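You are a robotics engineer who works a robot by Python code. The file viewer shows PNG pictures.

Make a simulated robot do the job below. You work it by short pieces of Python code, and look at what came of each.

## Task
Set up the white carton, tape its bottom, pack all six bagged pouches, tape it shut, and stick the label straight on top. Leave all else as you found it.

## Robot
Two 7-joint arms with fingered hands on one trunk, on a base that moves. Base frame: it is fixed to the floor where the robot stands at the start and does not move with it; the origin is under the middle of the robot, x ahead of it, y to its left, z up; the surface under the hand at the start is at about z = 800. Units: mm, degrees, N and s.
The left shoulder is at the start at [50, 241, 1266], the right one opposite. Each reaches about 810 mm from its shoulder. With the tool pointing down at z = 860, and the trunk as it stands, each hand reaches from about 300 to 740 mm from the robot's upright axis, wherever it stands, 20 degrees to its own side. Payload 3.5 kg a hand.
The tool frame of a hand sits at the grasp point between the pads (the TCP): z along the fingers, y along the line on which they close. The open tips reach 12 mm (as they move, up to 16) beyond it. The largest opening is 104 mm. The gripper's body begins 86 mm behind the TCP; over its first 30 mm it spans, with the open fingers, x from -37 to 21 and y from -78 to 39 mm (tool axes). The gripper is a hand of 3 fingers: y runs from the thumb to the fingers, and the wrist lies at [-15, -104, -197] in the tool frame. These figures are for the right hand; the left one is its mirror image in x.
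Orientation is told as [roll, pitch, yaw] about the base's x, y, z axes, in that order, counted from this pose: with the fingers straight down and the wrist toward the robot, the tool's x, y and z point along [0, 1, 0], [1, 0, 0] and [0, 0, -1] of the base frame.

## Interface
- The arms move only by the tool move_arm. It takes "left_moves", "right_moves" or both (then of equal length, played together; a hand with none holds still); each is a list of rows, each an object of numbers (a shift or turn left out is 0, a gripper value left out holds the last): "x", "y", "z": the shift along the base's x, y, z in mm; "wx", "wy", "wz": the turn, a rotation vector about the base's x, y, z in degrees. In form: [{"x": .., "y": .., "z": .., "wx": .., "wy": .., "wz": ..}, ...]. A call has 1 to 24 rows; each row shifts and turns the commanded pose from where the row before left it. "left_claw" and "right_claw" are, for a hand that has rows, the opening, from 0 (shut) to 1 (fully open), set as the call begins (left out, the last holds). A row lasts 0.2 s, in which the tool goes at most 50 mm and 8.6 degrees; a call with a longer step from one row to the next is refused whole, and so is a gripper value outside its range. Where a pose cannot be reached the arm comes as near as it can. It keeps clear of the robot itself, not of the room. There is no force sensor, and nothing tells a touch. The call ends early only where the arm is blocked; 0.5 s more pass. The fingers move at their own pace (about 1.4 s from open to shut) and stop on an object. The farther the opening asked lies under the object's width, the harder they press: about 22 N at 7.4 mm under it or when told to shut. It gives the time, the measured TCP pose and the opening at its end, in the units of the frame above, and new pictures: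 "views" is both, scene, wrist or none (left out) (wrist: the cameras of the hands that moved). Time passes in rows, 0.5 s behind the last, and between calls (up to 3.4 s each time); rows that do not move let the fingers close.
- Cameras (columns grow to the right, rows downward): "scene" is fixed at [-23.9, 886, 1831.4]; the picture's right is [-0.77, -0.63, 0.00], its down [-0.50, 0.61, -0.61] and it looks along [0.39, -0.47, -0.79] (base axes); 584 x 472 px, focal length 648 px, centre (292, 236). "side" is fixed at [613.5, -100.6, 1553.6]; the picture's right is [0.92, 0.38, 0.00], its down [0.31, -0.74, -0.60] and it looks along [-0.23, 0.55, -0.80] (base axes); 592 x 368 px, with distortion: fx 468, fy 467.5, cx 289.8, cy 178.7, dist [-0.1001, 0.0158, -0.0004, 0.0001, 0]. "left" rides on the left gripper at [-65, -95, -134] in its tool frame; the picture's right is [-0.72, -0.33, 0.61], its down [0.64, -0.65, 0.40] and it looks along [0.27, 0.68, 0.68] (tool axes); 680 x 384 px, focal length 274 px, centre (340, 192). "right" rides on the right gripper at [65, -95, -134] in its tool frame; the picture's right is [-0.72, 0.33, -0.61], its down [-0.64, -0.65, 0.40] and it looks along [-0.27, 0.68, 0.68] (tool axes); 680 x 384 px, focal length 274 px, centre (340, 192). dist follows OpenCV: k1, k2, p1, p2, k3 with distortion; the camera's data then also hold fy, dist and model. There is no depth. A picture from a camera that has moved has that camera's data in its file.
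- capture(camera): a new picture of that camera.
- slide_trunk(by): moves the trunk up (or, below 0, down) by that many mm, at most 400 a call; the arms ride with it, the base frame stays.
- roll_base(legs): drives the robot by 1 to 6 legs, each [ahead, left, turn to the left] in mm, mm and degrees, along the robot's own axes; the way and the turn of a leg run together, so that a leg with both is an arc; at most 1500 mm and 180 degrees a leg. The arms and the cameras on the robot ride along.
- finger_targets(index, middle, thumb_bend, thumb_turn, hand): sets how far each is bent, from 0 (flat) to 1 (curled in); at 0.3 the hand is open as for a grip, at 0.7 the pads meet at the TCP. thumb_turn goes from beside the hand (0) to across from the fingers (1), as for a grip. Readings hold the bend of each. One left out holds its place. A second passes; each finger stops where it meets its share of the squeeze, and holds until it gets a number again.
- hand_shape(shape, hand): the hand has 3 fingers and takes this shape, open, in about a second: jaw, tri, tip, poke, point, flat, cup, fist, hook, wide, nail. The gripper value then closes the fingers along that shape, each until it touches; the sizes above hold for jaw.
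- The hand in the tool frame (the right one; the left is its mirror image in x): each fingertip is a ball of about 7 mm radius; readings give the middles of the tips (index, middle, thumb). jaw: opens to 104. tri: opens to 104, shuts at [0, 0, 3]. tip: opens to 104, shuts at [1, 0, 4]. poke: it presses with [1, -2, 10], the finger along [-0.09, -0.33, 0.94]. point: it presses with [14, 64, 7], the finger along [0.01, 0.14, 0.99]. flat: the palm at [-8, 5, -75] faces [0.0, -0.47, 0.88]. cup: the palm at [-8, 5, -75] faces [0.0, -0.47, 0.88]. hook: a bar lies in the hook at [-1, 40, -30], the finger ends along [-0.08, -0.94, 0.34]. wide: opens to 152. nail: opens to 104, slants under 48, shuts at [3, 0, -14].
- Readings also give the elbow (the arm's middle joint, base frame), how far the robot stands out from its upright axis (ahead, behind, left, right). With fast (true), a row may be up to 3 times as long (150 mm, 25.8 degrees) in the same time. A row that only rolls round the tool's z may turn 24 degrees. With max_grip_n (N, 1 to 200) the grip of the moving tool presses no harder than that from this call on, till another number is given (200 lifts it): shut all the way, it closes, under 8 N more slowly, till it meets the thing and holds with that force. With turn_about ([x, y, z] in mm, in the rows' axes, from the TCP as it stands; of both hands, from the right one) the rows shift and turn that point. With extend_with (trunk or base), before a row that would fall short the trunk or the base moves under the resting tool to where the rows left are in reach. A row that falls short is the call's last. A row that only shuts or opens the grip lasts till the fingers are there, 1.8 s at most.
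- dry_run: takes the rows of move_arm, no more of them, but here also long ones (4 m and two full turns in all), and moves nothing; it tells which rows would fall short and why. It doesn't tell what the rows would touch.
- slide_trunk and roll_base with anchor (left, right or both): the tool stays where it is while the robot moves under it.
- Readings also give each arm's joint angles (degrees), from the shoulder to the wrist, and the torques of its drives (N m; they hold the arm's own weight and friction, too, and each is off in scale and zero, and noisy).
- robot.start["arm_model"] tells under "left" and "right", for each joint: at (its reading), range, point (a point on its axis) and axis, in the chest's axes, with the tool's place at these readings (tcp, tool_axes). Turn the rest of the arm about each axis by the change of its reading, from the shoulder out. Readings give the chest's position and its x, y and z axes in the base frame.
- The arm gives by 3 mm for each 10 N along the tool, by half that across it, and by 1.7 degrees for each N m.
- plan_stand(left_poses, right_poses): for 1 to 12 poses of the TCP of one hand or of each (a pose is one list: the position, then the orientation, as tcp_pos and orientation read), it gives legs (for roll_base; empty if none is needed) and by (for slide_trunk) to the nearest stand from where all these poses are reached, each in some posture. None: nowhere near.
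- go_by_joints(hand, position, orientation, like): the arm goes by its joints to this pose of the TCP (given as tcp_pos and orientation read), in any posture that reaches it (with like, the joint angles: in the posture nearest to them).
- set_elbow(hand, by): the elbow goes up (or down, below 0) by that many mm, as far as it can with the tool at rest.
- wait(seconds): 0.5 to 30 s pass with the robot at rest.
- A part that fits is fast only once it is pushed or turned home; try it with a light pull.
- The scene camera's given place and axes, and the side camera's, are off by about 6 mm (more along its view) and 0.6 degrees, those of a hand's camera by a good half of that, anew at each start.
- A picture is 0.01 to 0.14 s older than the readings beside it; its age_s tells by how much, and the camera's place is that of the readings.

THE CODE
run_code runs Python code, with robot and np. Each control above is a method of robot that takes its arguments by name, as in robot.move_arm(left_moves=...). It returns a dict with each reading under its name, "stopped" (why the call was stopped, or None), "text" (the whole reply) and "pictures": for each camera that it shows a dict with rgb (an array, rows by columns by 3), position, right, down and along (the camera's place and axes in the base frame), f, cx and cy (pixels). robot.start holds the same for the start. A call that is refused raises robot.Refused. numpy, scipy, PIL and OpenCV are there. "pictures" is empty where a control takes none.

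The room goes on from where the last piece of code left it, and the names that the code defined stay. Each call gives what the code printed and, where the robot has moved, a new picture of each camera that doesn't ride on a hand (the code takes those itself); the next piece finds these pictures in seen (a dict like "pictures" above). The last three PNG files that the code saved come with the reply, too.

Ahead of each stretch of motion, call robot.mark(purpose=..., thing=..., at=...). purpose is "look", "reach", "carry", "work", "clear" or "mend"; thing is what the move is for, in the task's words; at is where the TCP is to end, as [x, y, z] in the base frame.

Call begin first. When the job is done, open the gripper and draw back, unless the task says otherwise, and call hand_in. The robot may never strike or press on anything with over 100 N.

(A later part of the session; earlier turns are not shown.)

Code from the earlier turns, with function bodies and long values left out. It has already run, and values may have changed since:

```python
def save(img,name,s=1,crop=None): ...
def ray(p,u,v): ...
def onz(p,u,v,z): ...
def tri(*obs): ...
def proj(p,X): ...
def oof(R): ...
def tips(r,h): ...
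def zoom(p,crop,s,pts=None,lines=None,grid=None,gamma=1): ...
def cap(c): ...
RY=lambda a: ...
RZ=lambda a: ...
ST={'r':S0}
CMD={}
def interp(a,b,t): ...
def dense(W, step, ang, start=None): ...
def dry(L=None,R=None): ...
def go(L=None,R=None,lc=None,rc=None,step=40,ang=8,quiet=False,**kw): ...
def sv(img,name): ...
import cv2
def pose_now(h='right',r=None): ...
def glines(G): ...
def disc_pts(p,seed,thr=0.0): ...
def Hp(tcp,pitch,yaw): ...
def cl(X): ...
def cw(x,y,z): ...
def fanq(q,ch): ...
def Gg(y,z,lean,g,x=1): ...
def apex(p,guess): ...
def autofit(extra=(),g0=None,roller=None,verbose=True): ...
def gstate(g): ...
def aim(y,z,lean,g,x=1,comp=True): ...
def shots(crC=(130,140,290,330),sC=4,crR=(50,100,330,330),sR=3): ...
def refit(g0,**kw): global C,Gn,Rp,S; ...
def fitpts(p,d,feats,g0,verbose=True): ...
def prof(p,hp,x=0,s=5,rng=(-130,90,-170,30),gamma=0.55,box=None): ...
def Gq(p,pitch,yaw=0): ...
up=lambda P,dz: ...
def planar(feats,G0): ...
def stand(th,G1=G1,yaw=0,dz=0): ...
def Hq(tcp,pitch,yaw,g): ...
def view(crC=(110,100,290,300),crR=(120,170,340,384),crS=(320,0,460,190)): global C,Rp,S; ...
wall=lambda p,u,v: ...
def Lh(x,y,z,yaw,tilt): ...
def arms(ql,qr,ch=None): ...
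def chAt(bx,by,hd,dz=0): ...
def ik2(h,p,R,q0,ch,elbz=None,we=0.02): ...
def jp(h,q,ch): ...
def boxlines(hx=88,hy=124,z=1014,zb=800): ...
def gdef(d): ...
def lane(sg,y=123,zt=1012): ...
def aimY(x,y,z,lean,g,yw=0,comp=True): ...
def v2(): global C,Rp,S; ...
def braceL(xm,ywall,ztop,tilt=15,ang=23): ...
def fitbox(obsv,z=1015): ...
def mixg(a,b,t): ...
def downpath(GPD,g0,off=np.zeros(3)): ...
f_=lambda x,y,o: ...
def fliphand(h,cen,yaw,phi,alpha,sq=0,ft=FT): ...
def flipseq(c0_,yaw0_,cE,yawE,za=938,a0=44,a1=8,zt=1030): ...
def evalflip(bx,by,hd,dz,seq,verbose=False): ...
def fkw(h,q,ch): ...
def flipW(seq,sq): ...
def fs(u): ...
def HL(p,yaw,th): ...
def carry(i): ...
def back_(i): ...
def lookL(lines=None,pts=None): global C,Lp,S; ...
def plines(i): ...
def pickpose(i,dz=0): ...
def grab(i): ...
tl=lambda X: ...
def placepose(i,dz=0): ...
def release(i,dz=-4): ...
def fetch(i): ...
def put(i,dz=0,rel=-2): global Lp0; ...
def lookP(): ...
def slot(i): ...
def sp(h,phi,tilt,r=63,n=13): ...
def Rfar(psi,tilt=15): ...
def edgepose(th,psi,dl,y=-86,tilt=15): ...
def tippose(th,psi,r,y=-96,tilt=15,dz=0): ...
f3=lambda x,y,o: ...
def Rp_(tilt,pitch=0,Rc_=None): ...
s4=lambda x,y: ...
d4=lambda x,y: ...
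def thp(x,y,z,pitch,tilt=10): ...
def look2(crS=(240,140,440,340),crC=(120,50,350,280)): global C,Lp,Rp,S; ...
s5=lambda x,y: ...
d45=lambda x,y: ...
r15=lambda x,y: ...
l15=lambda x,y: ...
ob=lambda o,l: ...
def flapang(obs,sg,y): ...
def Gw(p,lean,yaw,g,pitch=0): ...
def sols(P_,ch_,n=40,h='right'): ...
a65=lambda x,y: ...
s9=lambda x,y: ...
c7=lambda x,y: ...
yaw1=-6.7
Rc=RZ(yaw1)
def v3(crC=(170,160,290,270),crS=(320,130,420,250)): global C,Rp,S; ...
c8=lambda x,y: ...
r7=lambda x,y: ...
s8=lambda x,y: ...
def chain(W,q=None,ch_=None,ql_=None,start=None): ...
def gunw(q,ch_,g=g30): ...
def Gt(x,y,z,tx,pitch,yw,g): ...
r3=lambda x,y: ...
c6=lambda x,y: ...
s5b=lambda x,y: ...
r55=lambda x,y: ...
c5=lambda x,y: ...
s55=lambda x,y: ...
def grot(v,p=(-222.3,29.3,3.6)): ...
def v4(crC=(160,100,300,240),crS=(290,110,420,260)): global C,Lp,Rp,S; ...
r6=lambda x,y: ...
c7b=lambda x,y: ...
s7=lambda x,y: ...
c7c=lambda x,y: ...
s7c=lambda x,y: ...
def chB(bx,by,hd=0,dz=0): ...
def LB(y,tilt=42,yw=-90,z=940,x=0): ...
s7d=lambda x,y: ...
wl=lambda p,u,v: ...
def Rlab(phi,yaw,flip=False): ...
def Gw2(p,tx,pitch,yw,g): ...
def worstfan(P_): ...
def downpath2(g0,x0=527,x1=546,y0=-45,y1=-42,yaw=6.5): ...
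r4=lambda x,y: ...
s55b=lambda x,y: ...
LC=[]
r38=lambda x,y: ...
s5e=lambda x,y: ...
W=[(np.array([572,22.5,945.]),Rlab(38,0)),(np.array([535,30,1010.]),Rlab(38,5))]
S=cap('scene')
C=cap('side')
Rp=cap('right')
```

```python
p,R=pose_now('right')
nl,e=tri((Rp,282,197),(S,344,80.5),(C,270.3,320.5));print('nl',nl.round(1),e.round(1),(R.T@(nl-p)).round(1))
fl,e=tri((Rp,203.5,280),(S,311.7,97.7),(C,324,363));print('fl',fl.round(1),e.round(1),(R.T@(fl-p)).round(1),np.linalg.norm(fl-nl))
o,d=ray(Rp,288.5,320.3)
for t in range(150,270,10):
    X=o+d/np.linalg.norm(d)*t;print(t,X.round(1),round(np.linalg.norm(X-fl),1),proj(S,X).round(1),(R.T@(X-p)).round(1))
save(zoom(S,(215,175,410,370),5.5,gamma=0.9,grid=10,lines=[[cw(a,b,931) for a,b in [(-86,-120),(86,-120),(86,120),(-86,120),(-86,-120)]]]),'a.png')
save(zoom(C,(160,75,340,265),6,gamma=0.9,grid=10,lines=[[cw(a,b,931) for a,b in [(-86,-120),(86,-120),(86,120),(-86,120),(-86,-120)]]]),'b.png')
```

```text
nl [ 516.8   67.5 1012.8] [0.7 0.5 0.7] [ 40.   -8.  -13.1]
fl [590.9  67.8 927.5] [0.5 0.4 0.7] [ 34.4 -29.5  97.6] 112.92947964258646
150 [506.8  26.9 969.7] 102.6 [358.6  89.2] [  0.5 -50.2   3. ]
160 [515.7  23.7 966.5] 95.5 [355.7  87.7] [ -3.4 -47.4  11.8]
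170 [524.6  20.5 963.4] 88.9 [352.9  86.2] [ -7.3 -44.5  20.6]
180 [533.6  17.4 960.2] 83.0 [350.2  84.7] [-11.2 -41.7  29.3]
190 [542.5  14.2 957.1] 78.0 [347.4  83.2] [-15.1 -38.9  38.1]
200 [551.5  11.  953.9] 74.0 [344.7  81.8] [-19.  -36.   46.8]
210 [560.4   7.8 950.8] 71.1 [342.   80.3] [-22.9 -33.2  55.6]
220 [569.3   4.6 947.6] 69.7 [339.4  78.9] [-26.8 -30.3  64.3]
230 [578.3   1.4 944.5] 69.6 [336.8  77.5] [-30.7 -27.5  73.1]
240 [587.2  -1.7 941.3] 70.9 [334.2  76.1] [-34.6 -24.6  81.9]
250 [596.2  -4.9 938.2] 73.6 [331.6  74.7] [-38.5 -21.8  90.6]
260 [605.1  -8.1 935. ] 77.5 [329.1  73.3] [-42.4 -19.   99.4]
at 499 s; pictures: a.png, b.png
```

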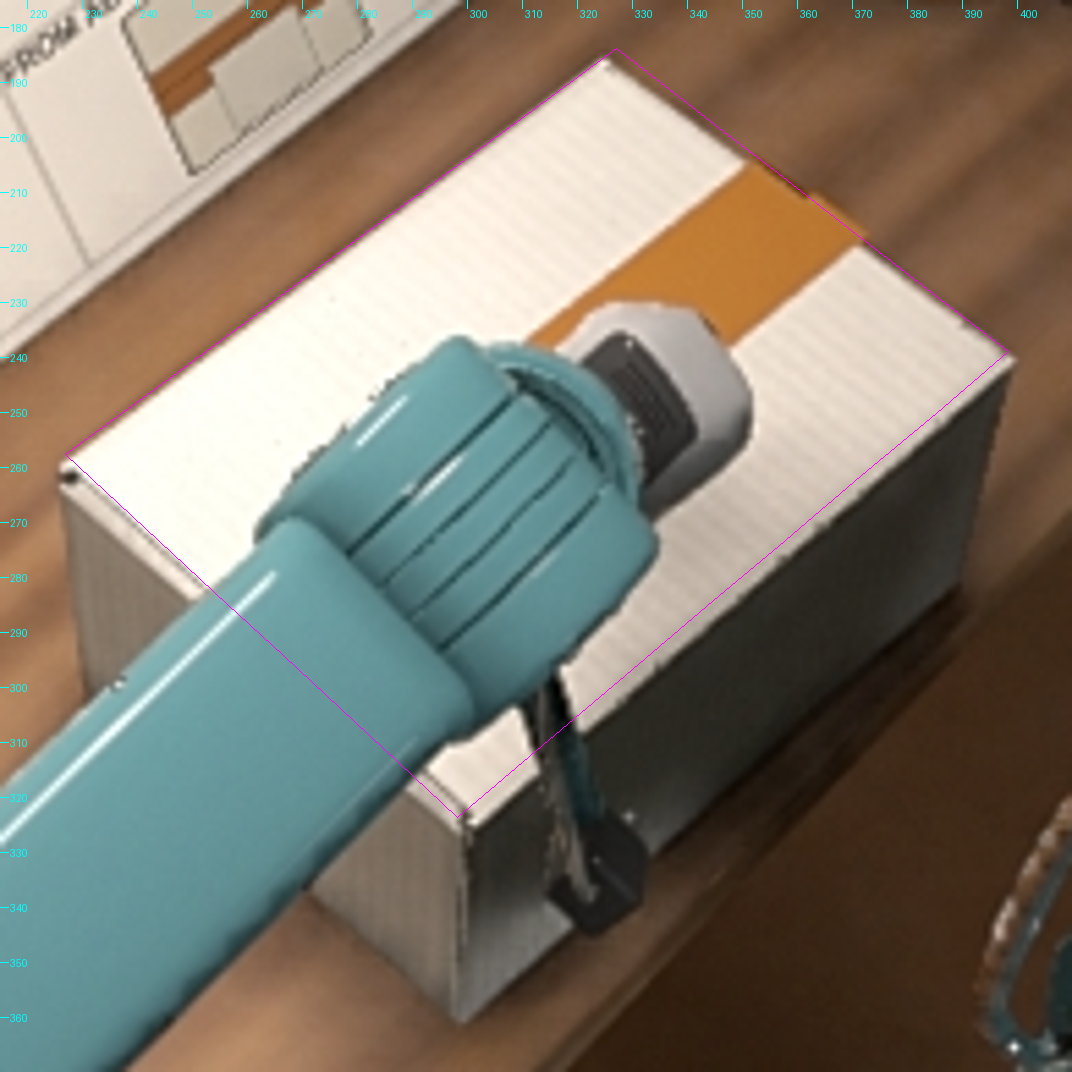

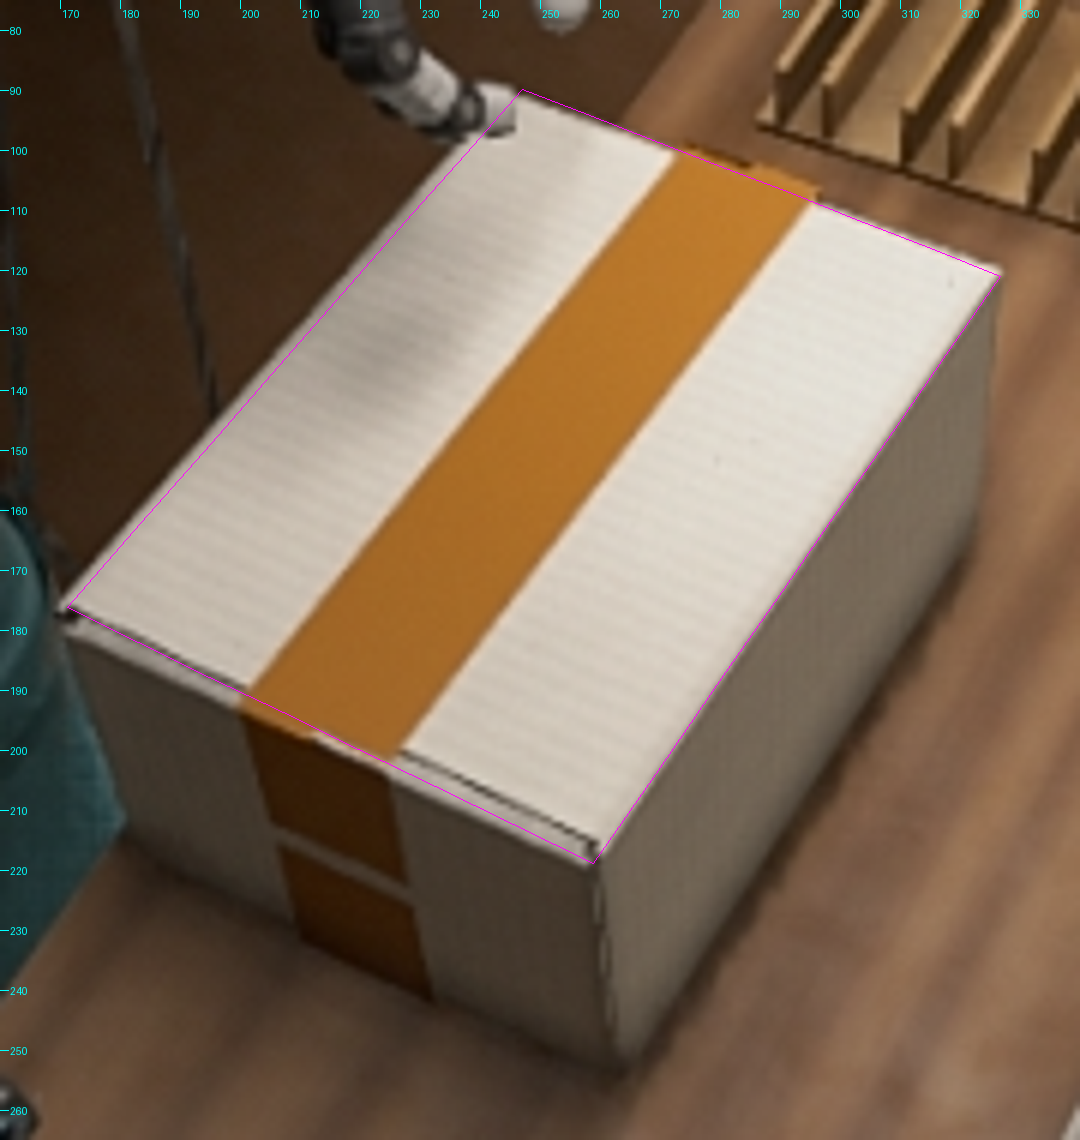

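```python
x=fitbox([ob((S,325,185.5),(87,-117)),ob((S,399.5,240.5),(-87,-117)),ob((S,226.5,258.5),(87,116)),ob((S,300.5,324.5),(-87,116))],z=931)
x=fitbox([ob((C,326.8,120),(87,116)),ob((C,260,216),(87,-117)),ob((C,170,175.5),(-87,-117))],z=931)
print([cl(t).round(1) for t in tips(ST['r'],'left')])
u=np.array([75.4,-9.5,1.5]);u/=np.linalg.norm(u)
def mkB(u):
    u=np.array(u,float);u/=np.linalg.norm(u);w=np.array([0,0,1.])-u*u[2];w/=np.linalg.norm(w);n=np.cross(w,u);return np.c_[u,n,w]
BL=mkB(u)
def RL(phi,dy=0): return Rlab(phi,yaw1+90+dy)@BL.T
LT=np.array([[40,-8,-13.1],[34.4,-29.5,97.6],[-41,-20,97],[-35.5,1.5,-14]])
for phi in (30,38):
    print(phi,oof(RL(phi)),(Rc.T@RL(phi)@LT.T).T.round(1).tolist())
Wc=[(np.array([440,170,1045.]),Rlab(36,40)),(cw(-40,-40,1040),RL(33,-8)),(cw(-40,-15,1020),RL(32))]
q=chain(Wc)
q=chain([(cw(-40,-15,1003),RL(32)),(cw(-40,-33,972),RL(35)),(cw(-40,-40,950),RL(38))],q=q,start={'right':Wc[-1]})
dry(R=dense({'right':Wc},45,8)['right'])
```

```text
[348.4 367.2  -6.2] [[0.3, 0.3], [1.8, 3.1], [-1.6, -2.4], [-0.5, -0.9]]
[347.7 366.6  -5.9] [[-2.6, -3.3], [1.4, 0.3], [1.3, 2.9]]
[array([-58.2,  42.7, 995. ]), array([ -42.6,   43.5, 1001.9]), array([-52.5,  95.7, 997.2])]
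30 [ 13.3 -59.1  69.2] [[-40.4, -13.5, 4.4], [-39.7, 71.4, -70.0], [36.3, 72.2, -70.5], [35.7, -13.0, 4.1]]
38 [ 10.2 -51.3  71.8] [[-40.4, -12.8, 6.2], [-39.7, 60.9, -79.3], [36.3, 61.6, -79.8], [35.7, -12.3, 5.9]]
    [ 440.  170. 1045.] [  1.  63. -19. 111.   4.  16.  52.] 0.0 [  27.  -85. 1136.] [ 280.   16. 1076.] fan 147 arms 306.0
    [ 306.  330. 1040.] [ 17.  62. -47. 120.  -9.  27.  64.] 0.0 [  61.  -77. 1129.] [ 255.  113. 1059.] fan 163 arms 118.0
    [ 309.  354. 1020.] [ 26.  55. -55. 111. -16.  35.  69.] 0.0 [  93.  -54. 1108.] [ 288.  132. 1035.] fan 155 arms 89.0
    [ 309.  354. 1003.] [ 25.  54. -55. 108. -16.  37.  68.] 0.0 [  91.  -49. 1100.] [ 288.  132. 1018.] fan 159 arms 87.0
    [307. 337. 972.] [ 23.  54. -56. 104. -17.  40.  66.] 0.0 [  86.  -51. 1101.] [286. 115. 999.] fan 159 arms 109.0
    [306. 330. 950.] [ 24.  54. -57. 102. -19.  40.  66.] 0.0 [  87.  -51. 1101.] [286. 110. 988.] fan 159 arms 123.0
every row is in reach
right fingertips at the last pose, as now bent (base frame): [[303.0, 359.0, 1021.0], [320.0, 356.0, 1021.0], [307.0, 352.0, 1012.0]]
at 499 s; pictures: scene, side
```

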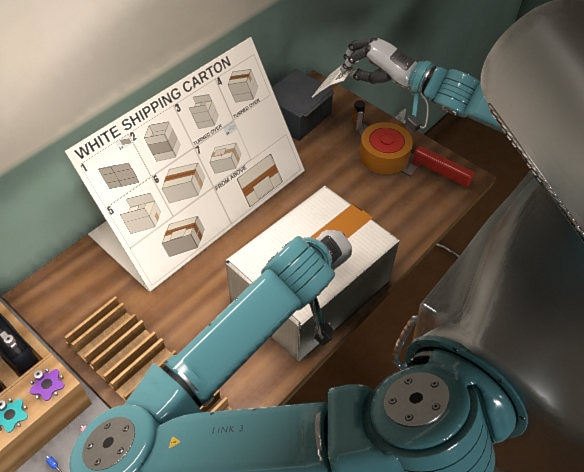

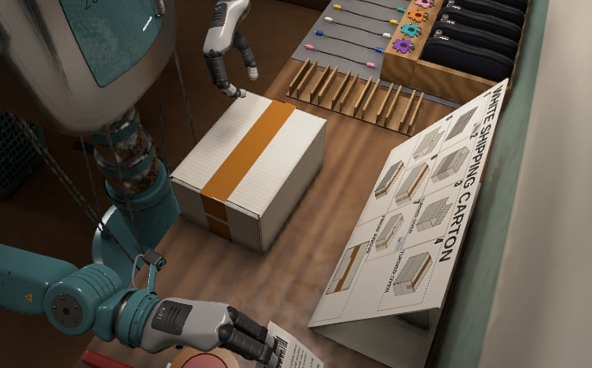

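```python
c1=np.array([348.2,366.8,0.]);yaw1=-6.1;Rc=RZ(yaw1)
Wc=[(np.array([440,170,1045.]),Rlab(36,40)),(cw(-38,-50,1040),RL(33,-8)),(cw(-38,-14,1022),RL(32))]
Dr=dense({'right':Wc},30,7)['right'];n=len(Dr);print(n)
Lt=(cw(-42,88,1000),Rc@RY(0)@RZ(0)@np.eye(3)@(RZ(0)@Rc.T@CMD['left'][1]))
Dl=[interp(CMD['left'],Lt,min(1,(i+1)/8)) for i in range(n)]
dry(L=Dl,R=Dr)
robot.mark(purpose='carry',thing='label',at=Wc[-1][0].round().tolist())
go(L=Dl,R=Dr,lc=0.03,step=50,ang=8.5)
S=cap('scene');C=cap('side');Lp=cap('left');Rp=cap('right')
save(zoom(C,(160,60,340,240),6,gamma=0.9,grid=10),'a.png')
save(zoom(Rp,(120,140,400,384),4,gamma=0.8,grid=10),'b.png')
save(zoom(Lp,(200,60,560,384),3.2,gamma=1,grid=20),'c.png')
```

```text
15
every row is in reach
left fingertips at the last pose, as now bent (base frame): [[310.0, 434.0, 994.0], [325.0, 432.0, 1002.0], [320.0, 486.0, 997.0]]
right fingertips at the last pose, as now bent (base frame): [[303.0, 362.0, 1023.0], [321.0, 359.0, 1023.0], [308.0, 354.0, 1014.0]]
t 502.6 stopped: None base [-42.6, 418.8, 0.0] chest [-13.2, 420.6, 1281.5]
  left [315.4 459.8 999.8] [28.0, -0.1, -96.6] gap 5.1 bend [0.68, 0.68, 0.68, 1.0] err [-0.4  1.  -0.2] [ 0.  0. -0.] 
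    q [67.1, 44.3, -84.4, 135.0, 45.3, -53.1, -10.6] tq [9.25, 2.29, 5.49, 2.23, -0.17, 0.6, -0.05] elb [217.3, 850.7, 1172.1]
  right [ 307.8  356.6 1021.3] [12.1, -57.0, 70.8] gap 3.3 bend [0.71, 0.71, 0.68, 1.0] err [-1.1 -0.3 -0.7] [-0.2 -0.1 -0. ] 
    q [28.1, 55.3, -57.2, 111.0, -14.6, 35.2, 68.8] tq [7.22, 4.54, 4.3, 3.47, 0.48, 0.37, 0.12] elb [97.6, -55.3, 1112.9]
at 503 s; pictures: scene, side, a.png, b.png, c.png
```

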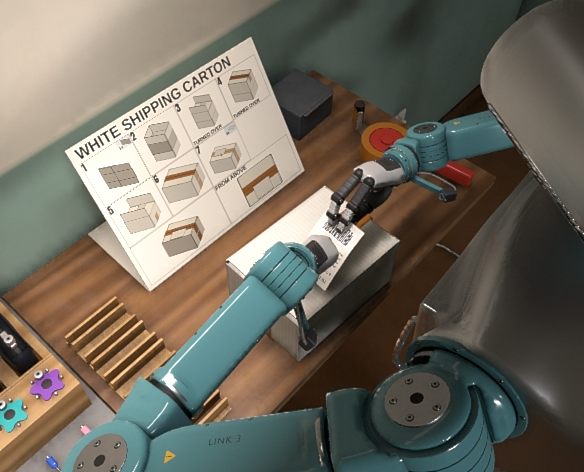

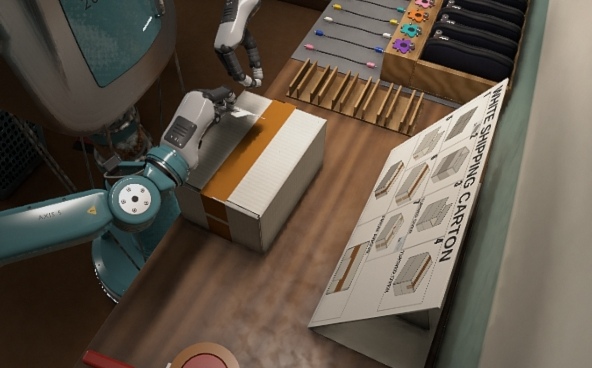

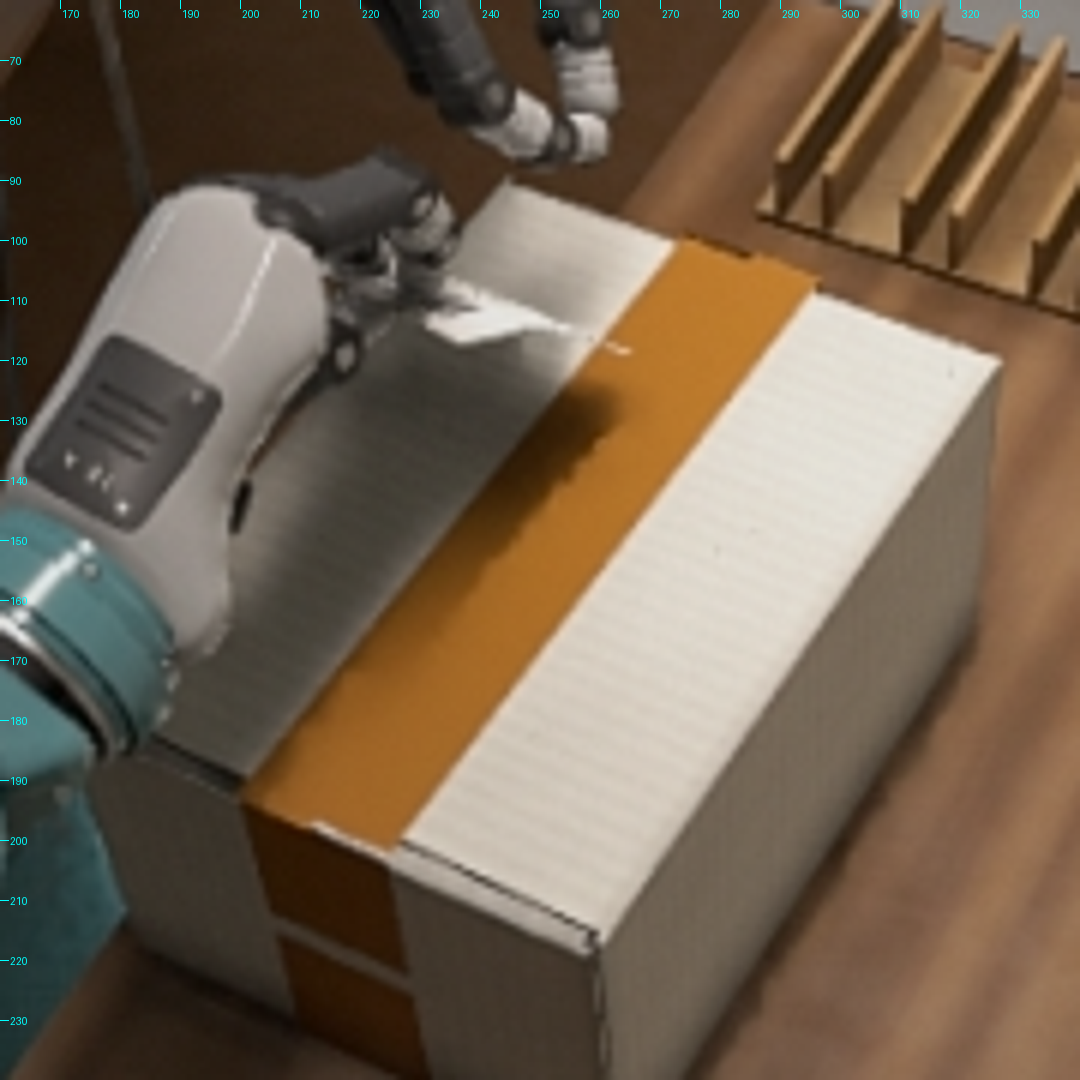

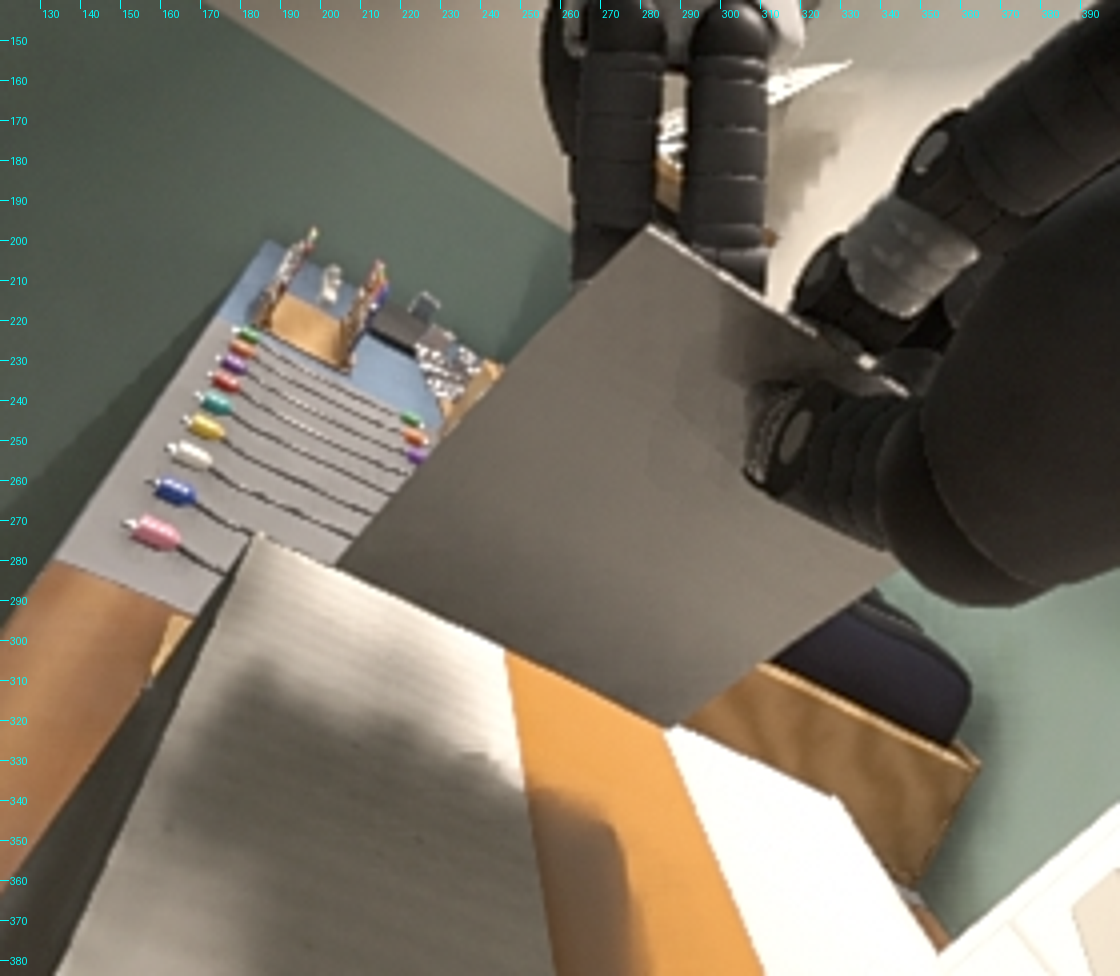

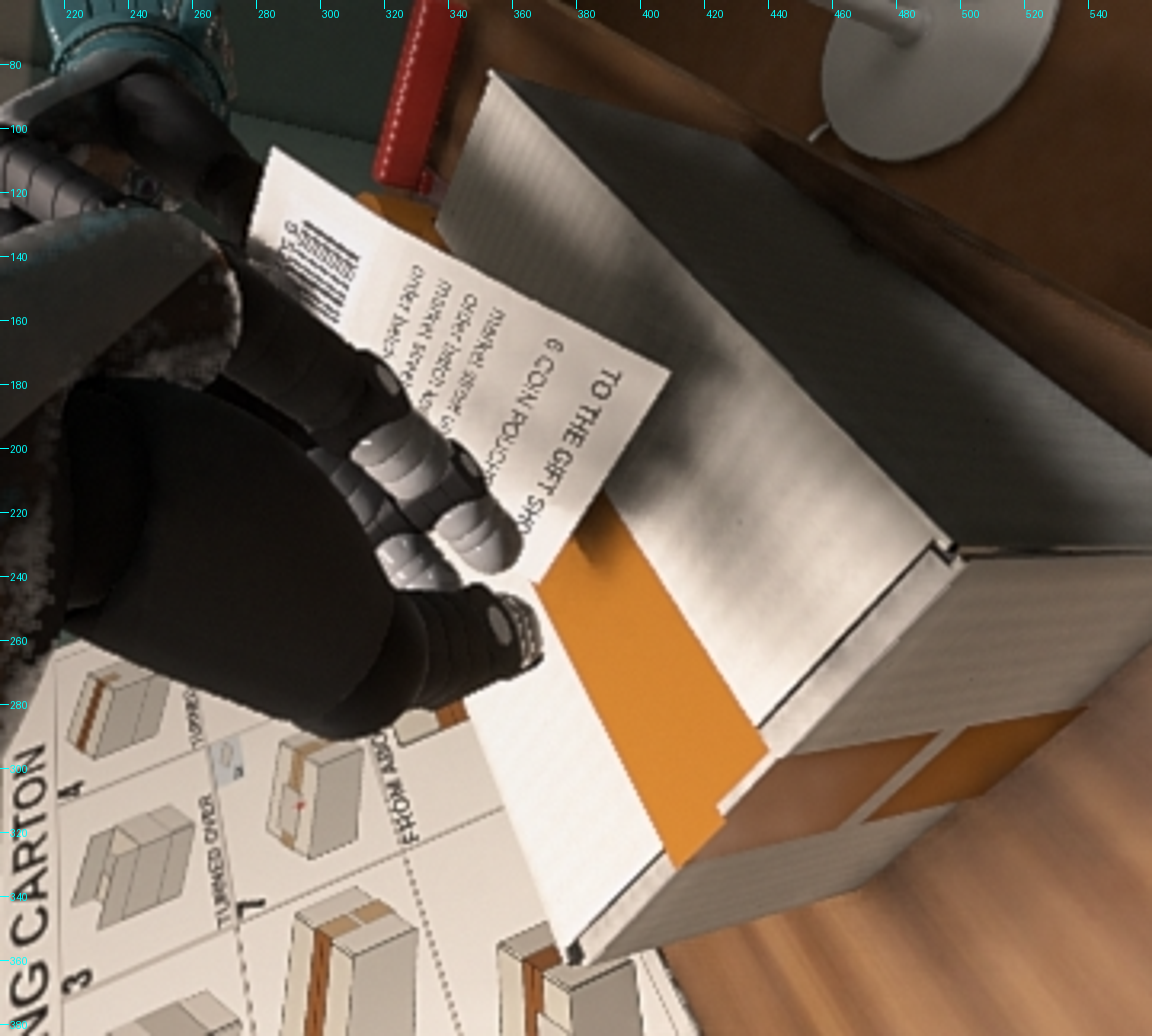

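```python
save(zoom(S,(300,200,400,300),10,gamma=1.0,grid=10),'a.png')
# board rectified from the scene picture
b0=np.array([543,147,800.]);b1=np.array([571,562,800.]);ex=(b0-b1)/np.linalg.norm(b0-b1)
up=np.array([0.565,0,1.]);up-=ex*(up@ex);up/=np.linalg.norm(up)
ims=[]
for p_ in (S,C):
    uu,vv=np.meshgrid(np.arange(180,430,0.25),np.arange(170,0,-0.25))
    X=b1+uu[...,None]*ex+vv[...,None]*up
    m=proj(p_,X.reshape(-1,3)).reshape(*uu.shape,2).astype(np.float32)
    ims.append(cv2.remap(np.asarray(p_['rgb']),m[...,0],m[...,1],cv2.INTER_CUBIC))
sv(np.vstack(ims),'b.png')
for nm,o_ in dict(nl=[(Rp,282.5,196.3),(Lp,285,105.5)],fl=[(Rp,204,282),(Lp,409.5,176)],fr=[(Rp,287.5,322),(C,265.3,118.5)],).items():
    X,e=tri(*o_);print(nm,cl(X).round(1),e.round(1),proj(S,X).round(1),proj(C,X).round(1),proj(Lp,X).round(1))
```

```text
nl [ -80.6  -29.  1029.6] [0.7 0.7] [366.8 232.8] [195.9 100.4] [285.8 105.4]
fl [-78.8  51.7 950.8] [0.2 0.2] [326.9 290. ] [228.9 104.7] [409.3 176.2]
fr [ -3.5  54.3 949.3] [0.1 0.1] [292.6 263.1] [265.3 118.4] [371.1 245.7]
at 503 s; pictures: a.png, b.png
```

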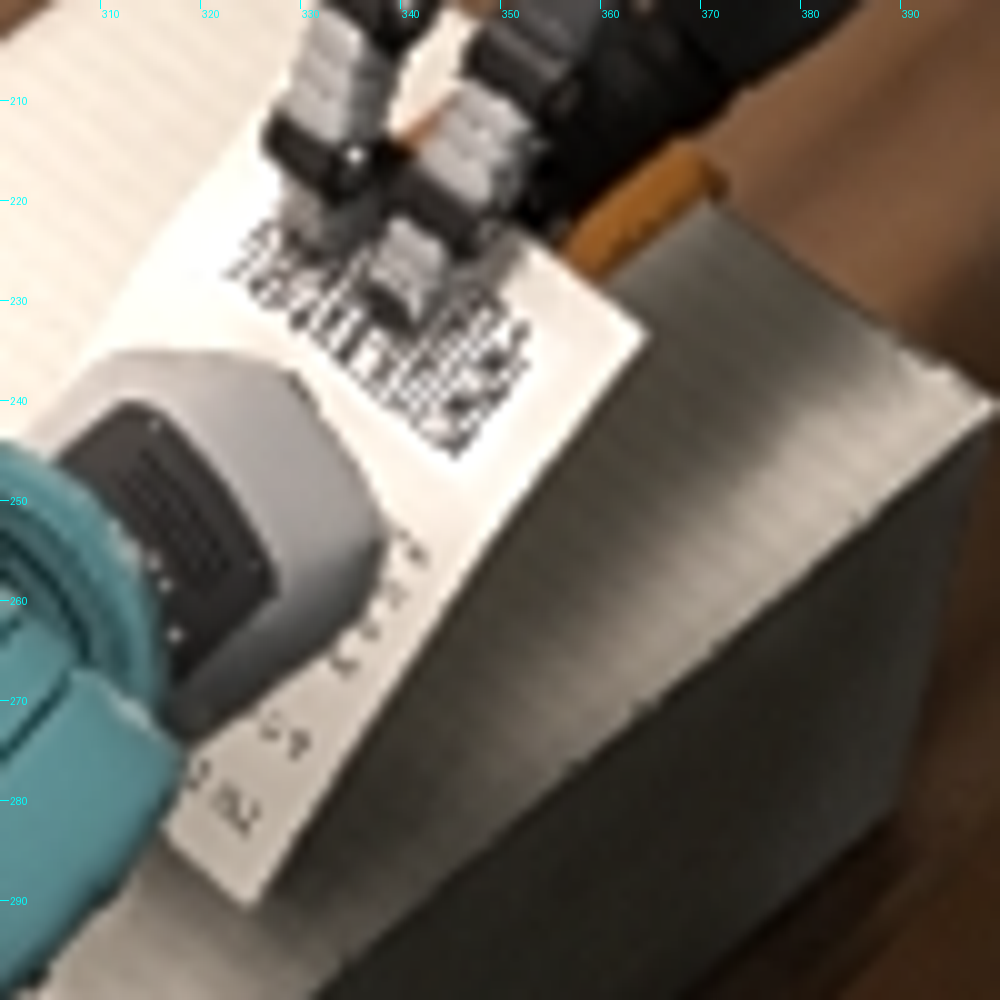

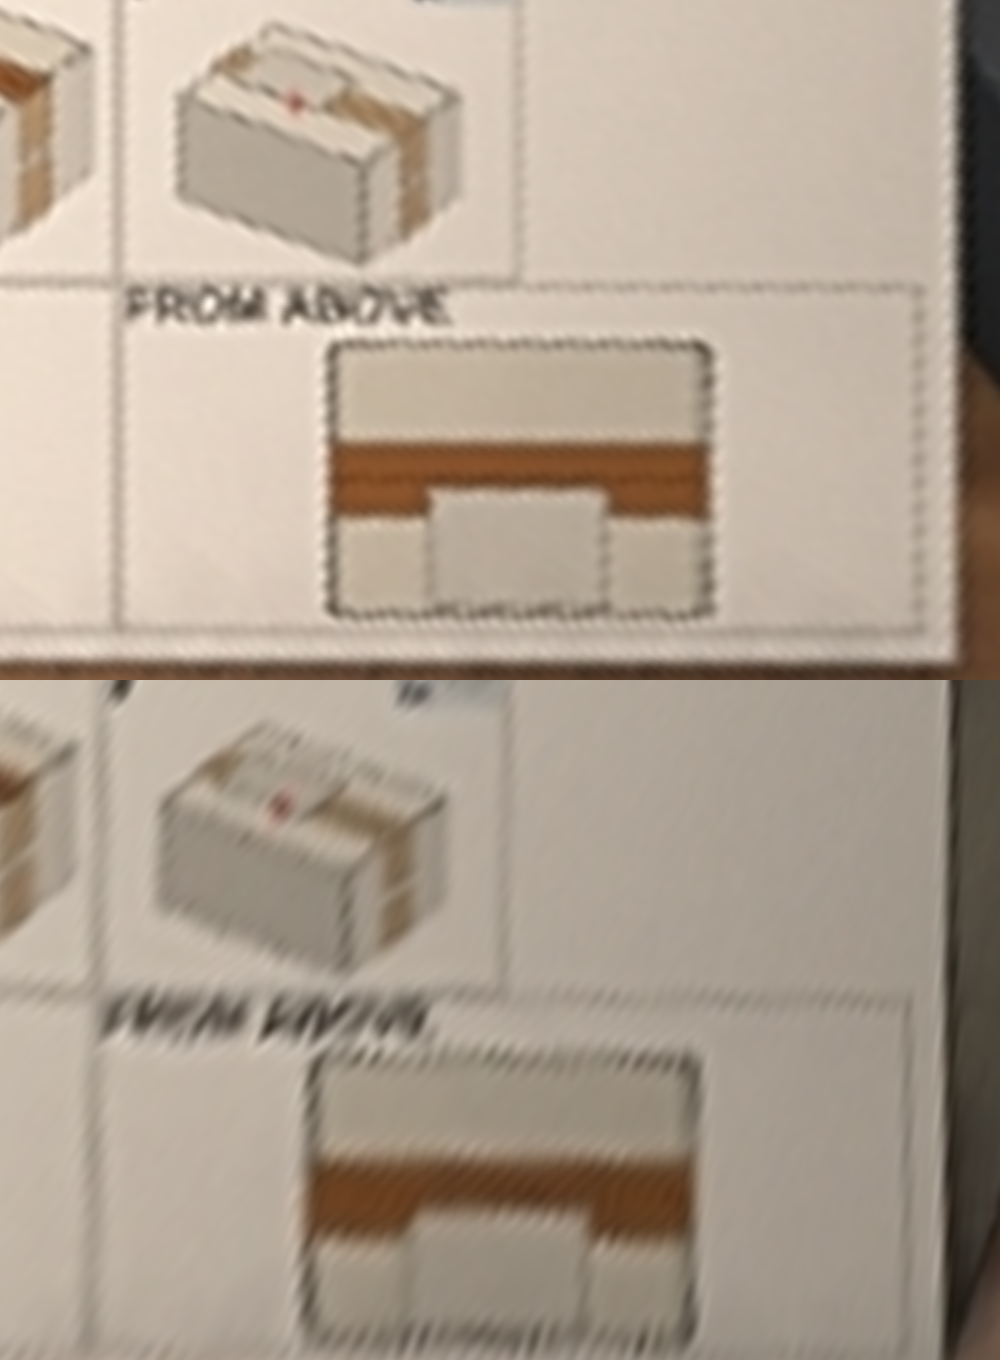

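```python
P3={}
for nm,o_ in dict(nl=[(Rp,282.5,196.3),(Lp,285,105.5),(S,365,233.3)],fl=[(Rp,204,282),(Lp,409.5,176),(S,325,290.8)],fr=[(Rp,287.5,322),(C,265.3,118.5)],
   cNR=[(Lp,353.3,81.5),(S,399.7,240.5)],cNL=[(Rp,184.3,273.3),(C,245,89.8),(Lp,497,230.5)],cFL=[(Rp,329,339.3),(C,326.8,120)]).items():
    X,e=tri(*o_);P3[nm]=X;print(nm,cl(X).round(1),e.round(1))
# carton's long edges and tape edges as each camera sees them on z=932
for nm,p_,uvs in [('L near edge',Lp,[(353.3,81.5),(497,230.5)]),('L tape',Lp,[(389,214),(439,291)]),('R near edge',Rp,[(184.3,273.3),(133.5,383.5)]),('R tape',Rp,[(246,303),(258.7,383.5)]),('R tape2',Rp,[(286.7,324),(311,383.5)]),('C far',C,[(326.8,120),(260.5,216)]),('C tape',C,[(295,108.5),(226.5,199.5)]),('C tape2',C,[(272.5,100),(201,190)]),('S near',S,[(399.7,240.5),(333,299.8)])]:
    a,b=[cl(onz(p_,*uv,932)) for uv in uvs];d=b-a
    if d[1]<0:d=-d
    print(nm,a.round(1),b.round(1),np.degrees(np.arctan2(-d[0],d[1])).round(2))
```

```text
nl [ -80.3  -26.5 1029.9] [0.9 1.3 0.9]
fl [-78.5  53.4 950.7] [0.3 1.6 1.6]
fr [ -3.5  54.3 949.3] [0.1 0.1]
cNR [ -90.9 -117.5  934.6] [0.7 0.7]
cNL [-88.4 116.5 930.3] [1.1 2.  1.3]
cFL [ 86.4 123.4 928.4] [1.3 1.3]
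L near edge [ -90.5 -122.1  932. ] [-89.6 115.9 932. ] -0.23
L tape [-26.   36.7 932. ] [-26.6 115.9 932. ] 0.48
R near edge [-89.8 110.1 932. ] [-90.4 -35.6 932. ] -0.25
R tape [-27.  107.9 932. ] [-27.7  -7.  932. ] -0.34
R tape2 [ 19.3 102.5 932. ] [ 17.9  13.7 932. ] -0.86
C far [ 88.7 118.7 932. ] [  86.7 -117.6  932. ] -0.48
C tape [ 23.5 117.1 932. ] [  22.7 -116.7  932. ] -0.2
C tape2 [-24.7 116.9 932. ] [ -24.2 -120.9  932. ] 0.12
S near [ -89.1 -119.3  932. ] [-91.   48.8 932. ] 0.65
at 503 s; pictures: none, as the robot has not moved
```

```python
p,R=pose_now('right')
TH=[]
for uv in [(306.5,258),(311,264),(320,269),(332,275),(341,278),(346,285),(356,290),(370,292),(385,287),(400,281)]:
    o,d=ray(Rp,*uv);o=R.T@(o-p);d=R.T@d
    X=o+d*(0-o[0])/d[0];TH.append(X)
TH=np.array(TH);print(TH.round(1))
for phi in (32,36,40): print(phi,(Rc.T@RL(phi)@TH.T).T.round().tolist())
save(zoom(Rp,(260,140,560,384),4,gamma=0.5,grid=20),'a.png')
```

```text
[[  0.   -4.5  21.5]
 [ -0.  -12.1  10.6]
 [  0.  -19.3  -3.6]
 [  0.  -26.6 -18.8]
 [  0.  -30.3 -27.8]
 [  0.  -35.1 -33.8]
 [  0.  -39.  -42.1]
 [  0.  -41.4 -51.1]
 [ -0.  -40.8 -58.6]
 [  0.  -39.7 -65.4]]
32 [[-1.0, 16.0, -15.0], [-2.0, 3.0, -16.0], [-2.0, -13.0, -14.0], [-3.0, -30.0, -12.0], [-3.0, -40.0, -11.0], [-4.0, -47.0, -12.0], [-4.0, -56.0, -10.0], [-4.0, -65.0, -8.0], [-4.0, -71.0, -3.0], [-4.0, -76.0, 1.0]]
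36 [[-1.0, 15.0, -16.0], [-2.0, 1.0, -16.0], [-2.0, -14.0, -13.0], [-3.0, -31.0, -10.0], [-3.0, -40.0, -8.0], [-4.0, -48.0, -8.0], [-4.0, -57.0, -6.0], [-4.0, -66.0, -3.0], [-4.0, -71.0, 2.0], [-4.0, -76.0, 7.0]]
40 [[-1.0, 14.0, -17.0], [-2.0, 0.0, -16.0], [-2.0, -15.0, -12.0], [-3.0, -31.0, -8.0], [-3.0, -41.0, -5.0], [-4.0, -48.0, -5.0], [-4.0, -57.0, -3.0], [-4.0, -66.0, 1.0], [-4.0, -71.0, 7.0], [-4.0, -75.0, 12.0]]
at 503 s; pictures: a.png
```

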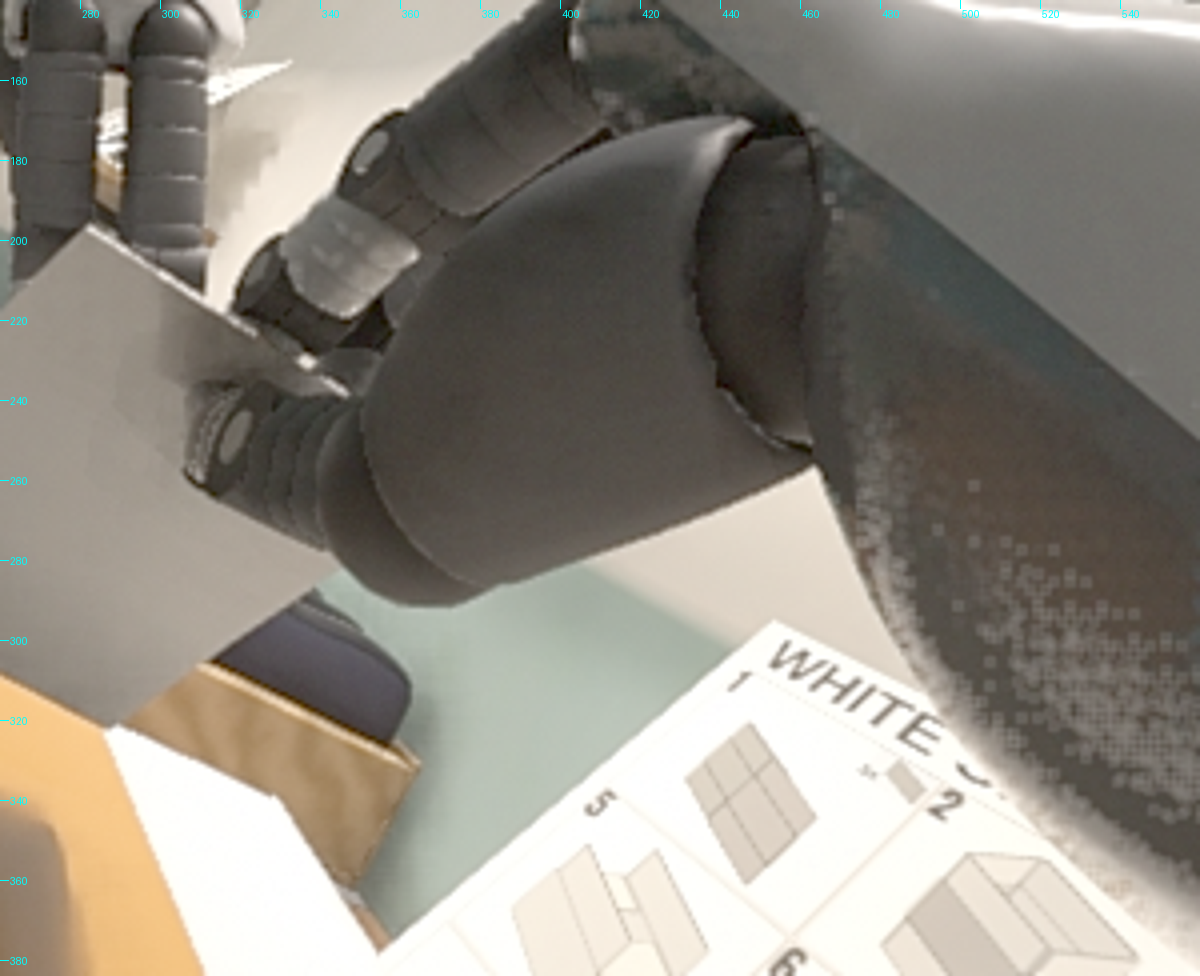

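```python
Rl=RL(32)
W=[(cw(-39.5,-10,1006),Rl),(cw(-39.5,-17,996),Rl),(cw(-39.5,-24,987),Rl)]
robot.mark(purpose='carry',thing='label',at=cw(-39.5,-38,950).round().tolist())
go(R=W,step=8)
def v5():
    global S,C,Lp,Rp
    S=cap('scene');C=cap('side');Lp=cap('left');Rp=cap('right')
    tg=[[cw(a,b,932) for a,b in [(-81,-57),(-5,-57),(-5,57),(-81,57),(-81,-57)]]]
    save(zoom(C,(170,75,310,205),8,gamma=0.9,grid=10,lines=tg),'a.png')
    save(zoom(Rp,(140,150,400,384),4,gamma=0.8,grid=10,lines=tg),'b.png')
    save(zoom(Lp,(260,60,520,340),4,gamma=1,grid=20,lines=tg),'c.png')
v5()
```

```text
t 504.4 stopped: None base [-42.6, 418.8, 0.1] chest [-13.1, 420.8, 1281.5]
  right [304.8 345.2 985.9] [12.0, -57.2, 70.8] gap 3.3 bend [0.71, 0.71, 0.68, 1.0] err [-1.6 -1.9 -1.1] [-0.  -0.2 -0.1] 
    q [24.4, 53.5, -56.6, 104.8, -14.2, 40.3, 64.0] tq [6.89, 4.84, 3.83, 2.57, 0.57, 0.57, 0.02] elb [90.4, -47.0, 1098.2]
at 504 s; pictures: scene, side, a.png, b.png, c.png
```

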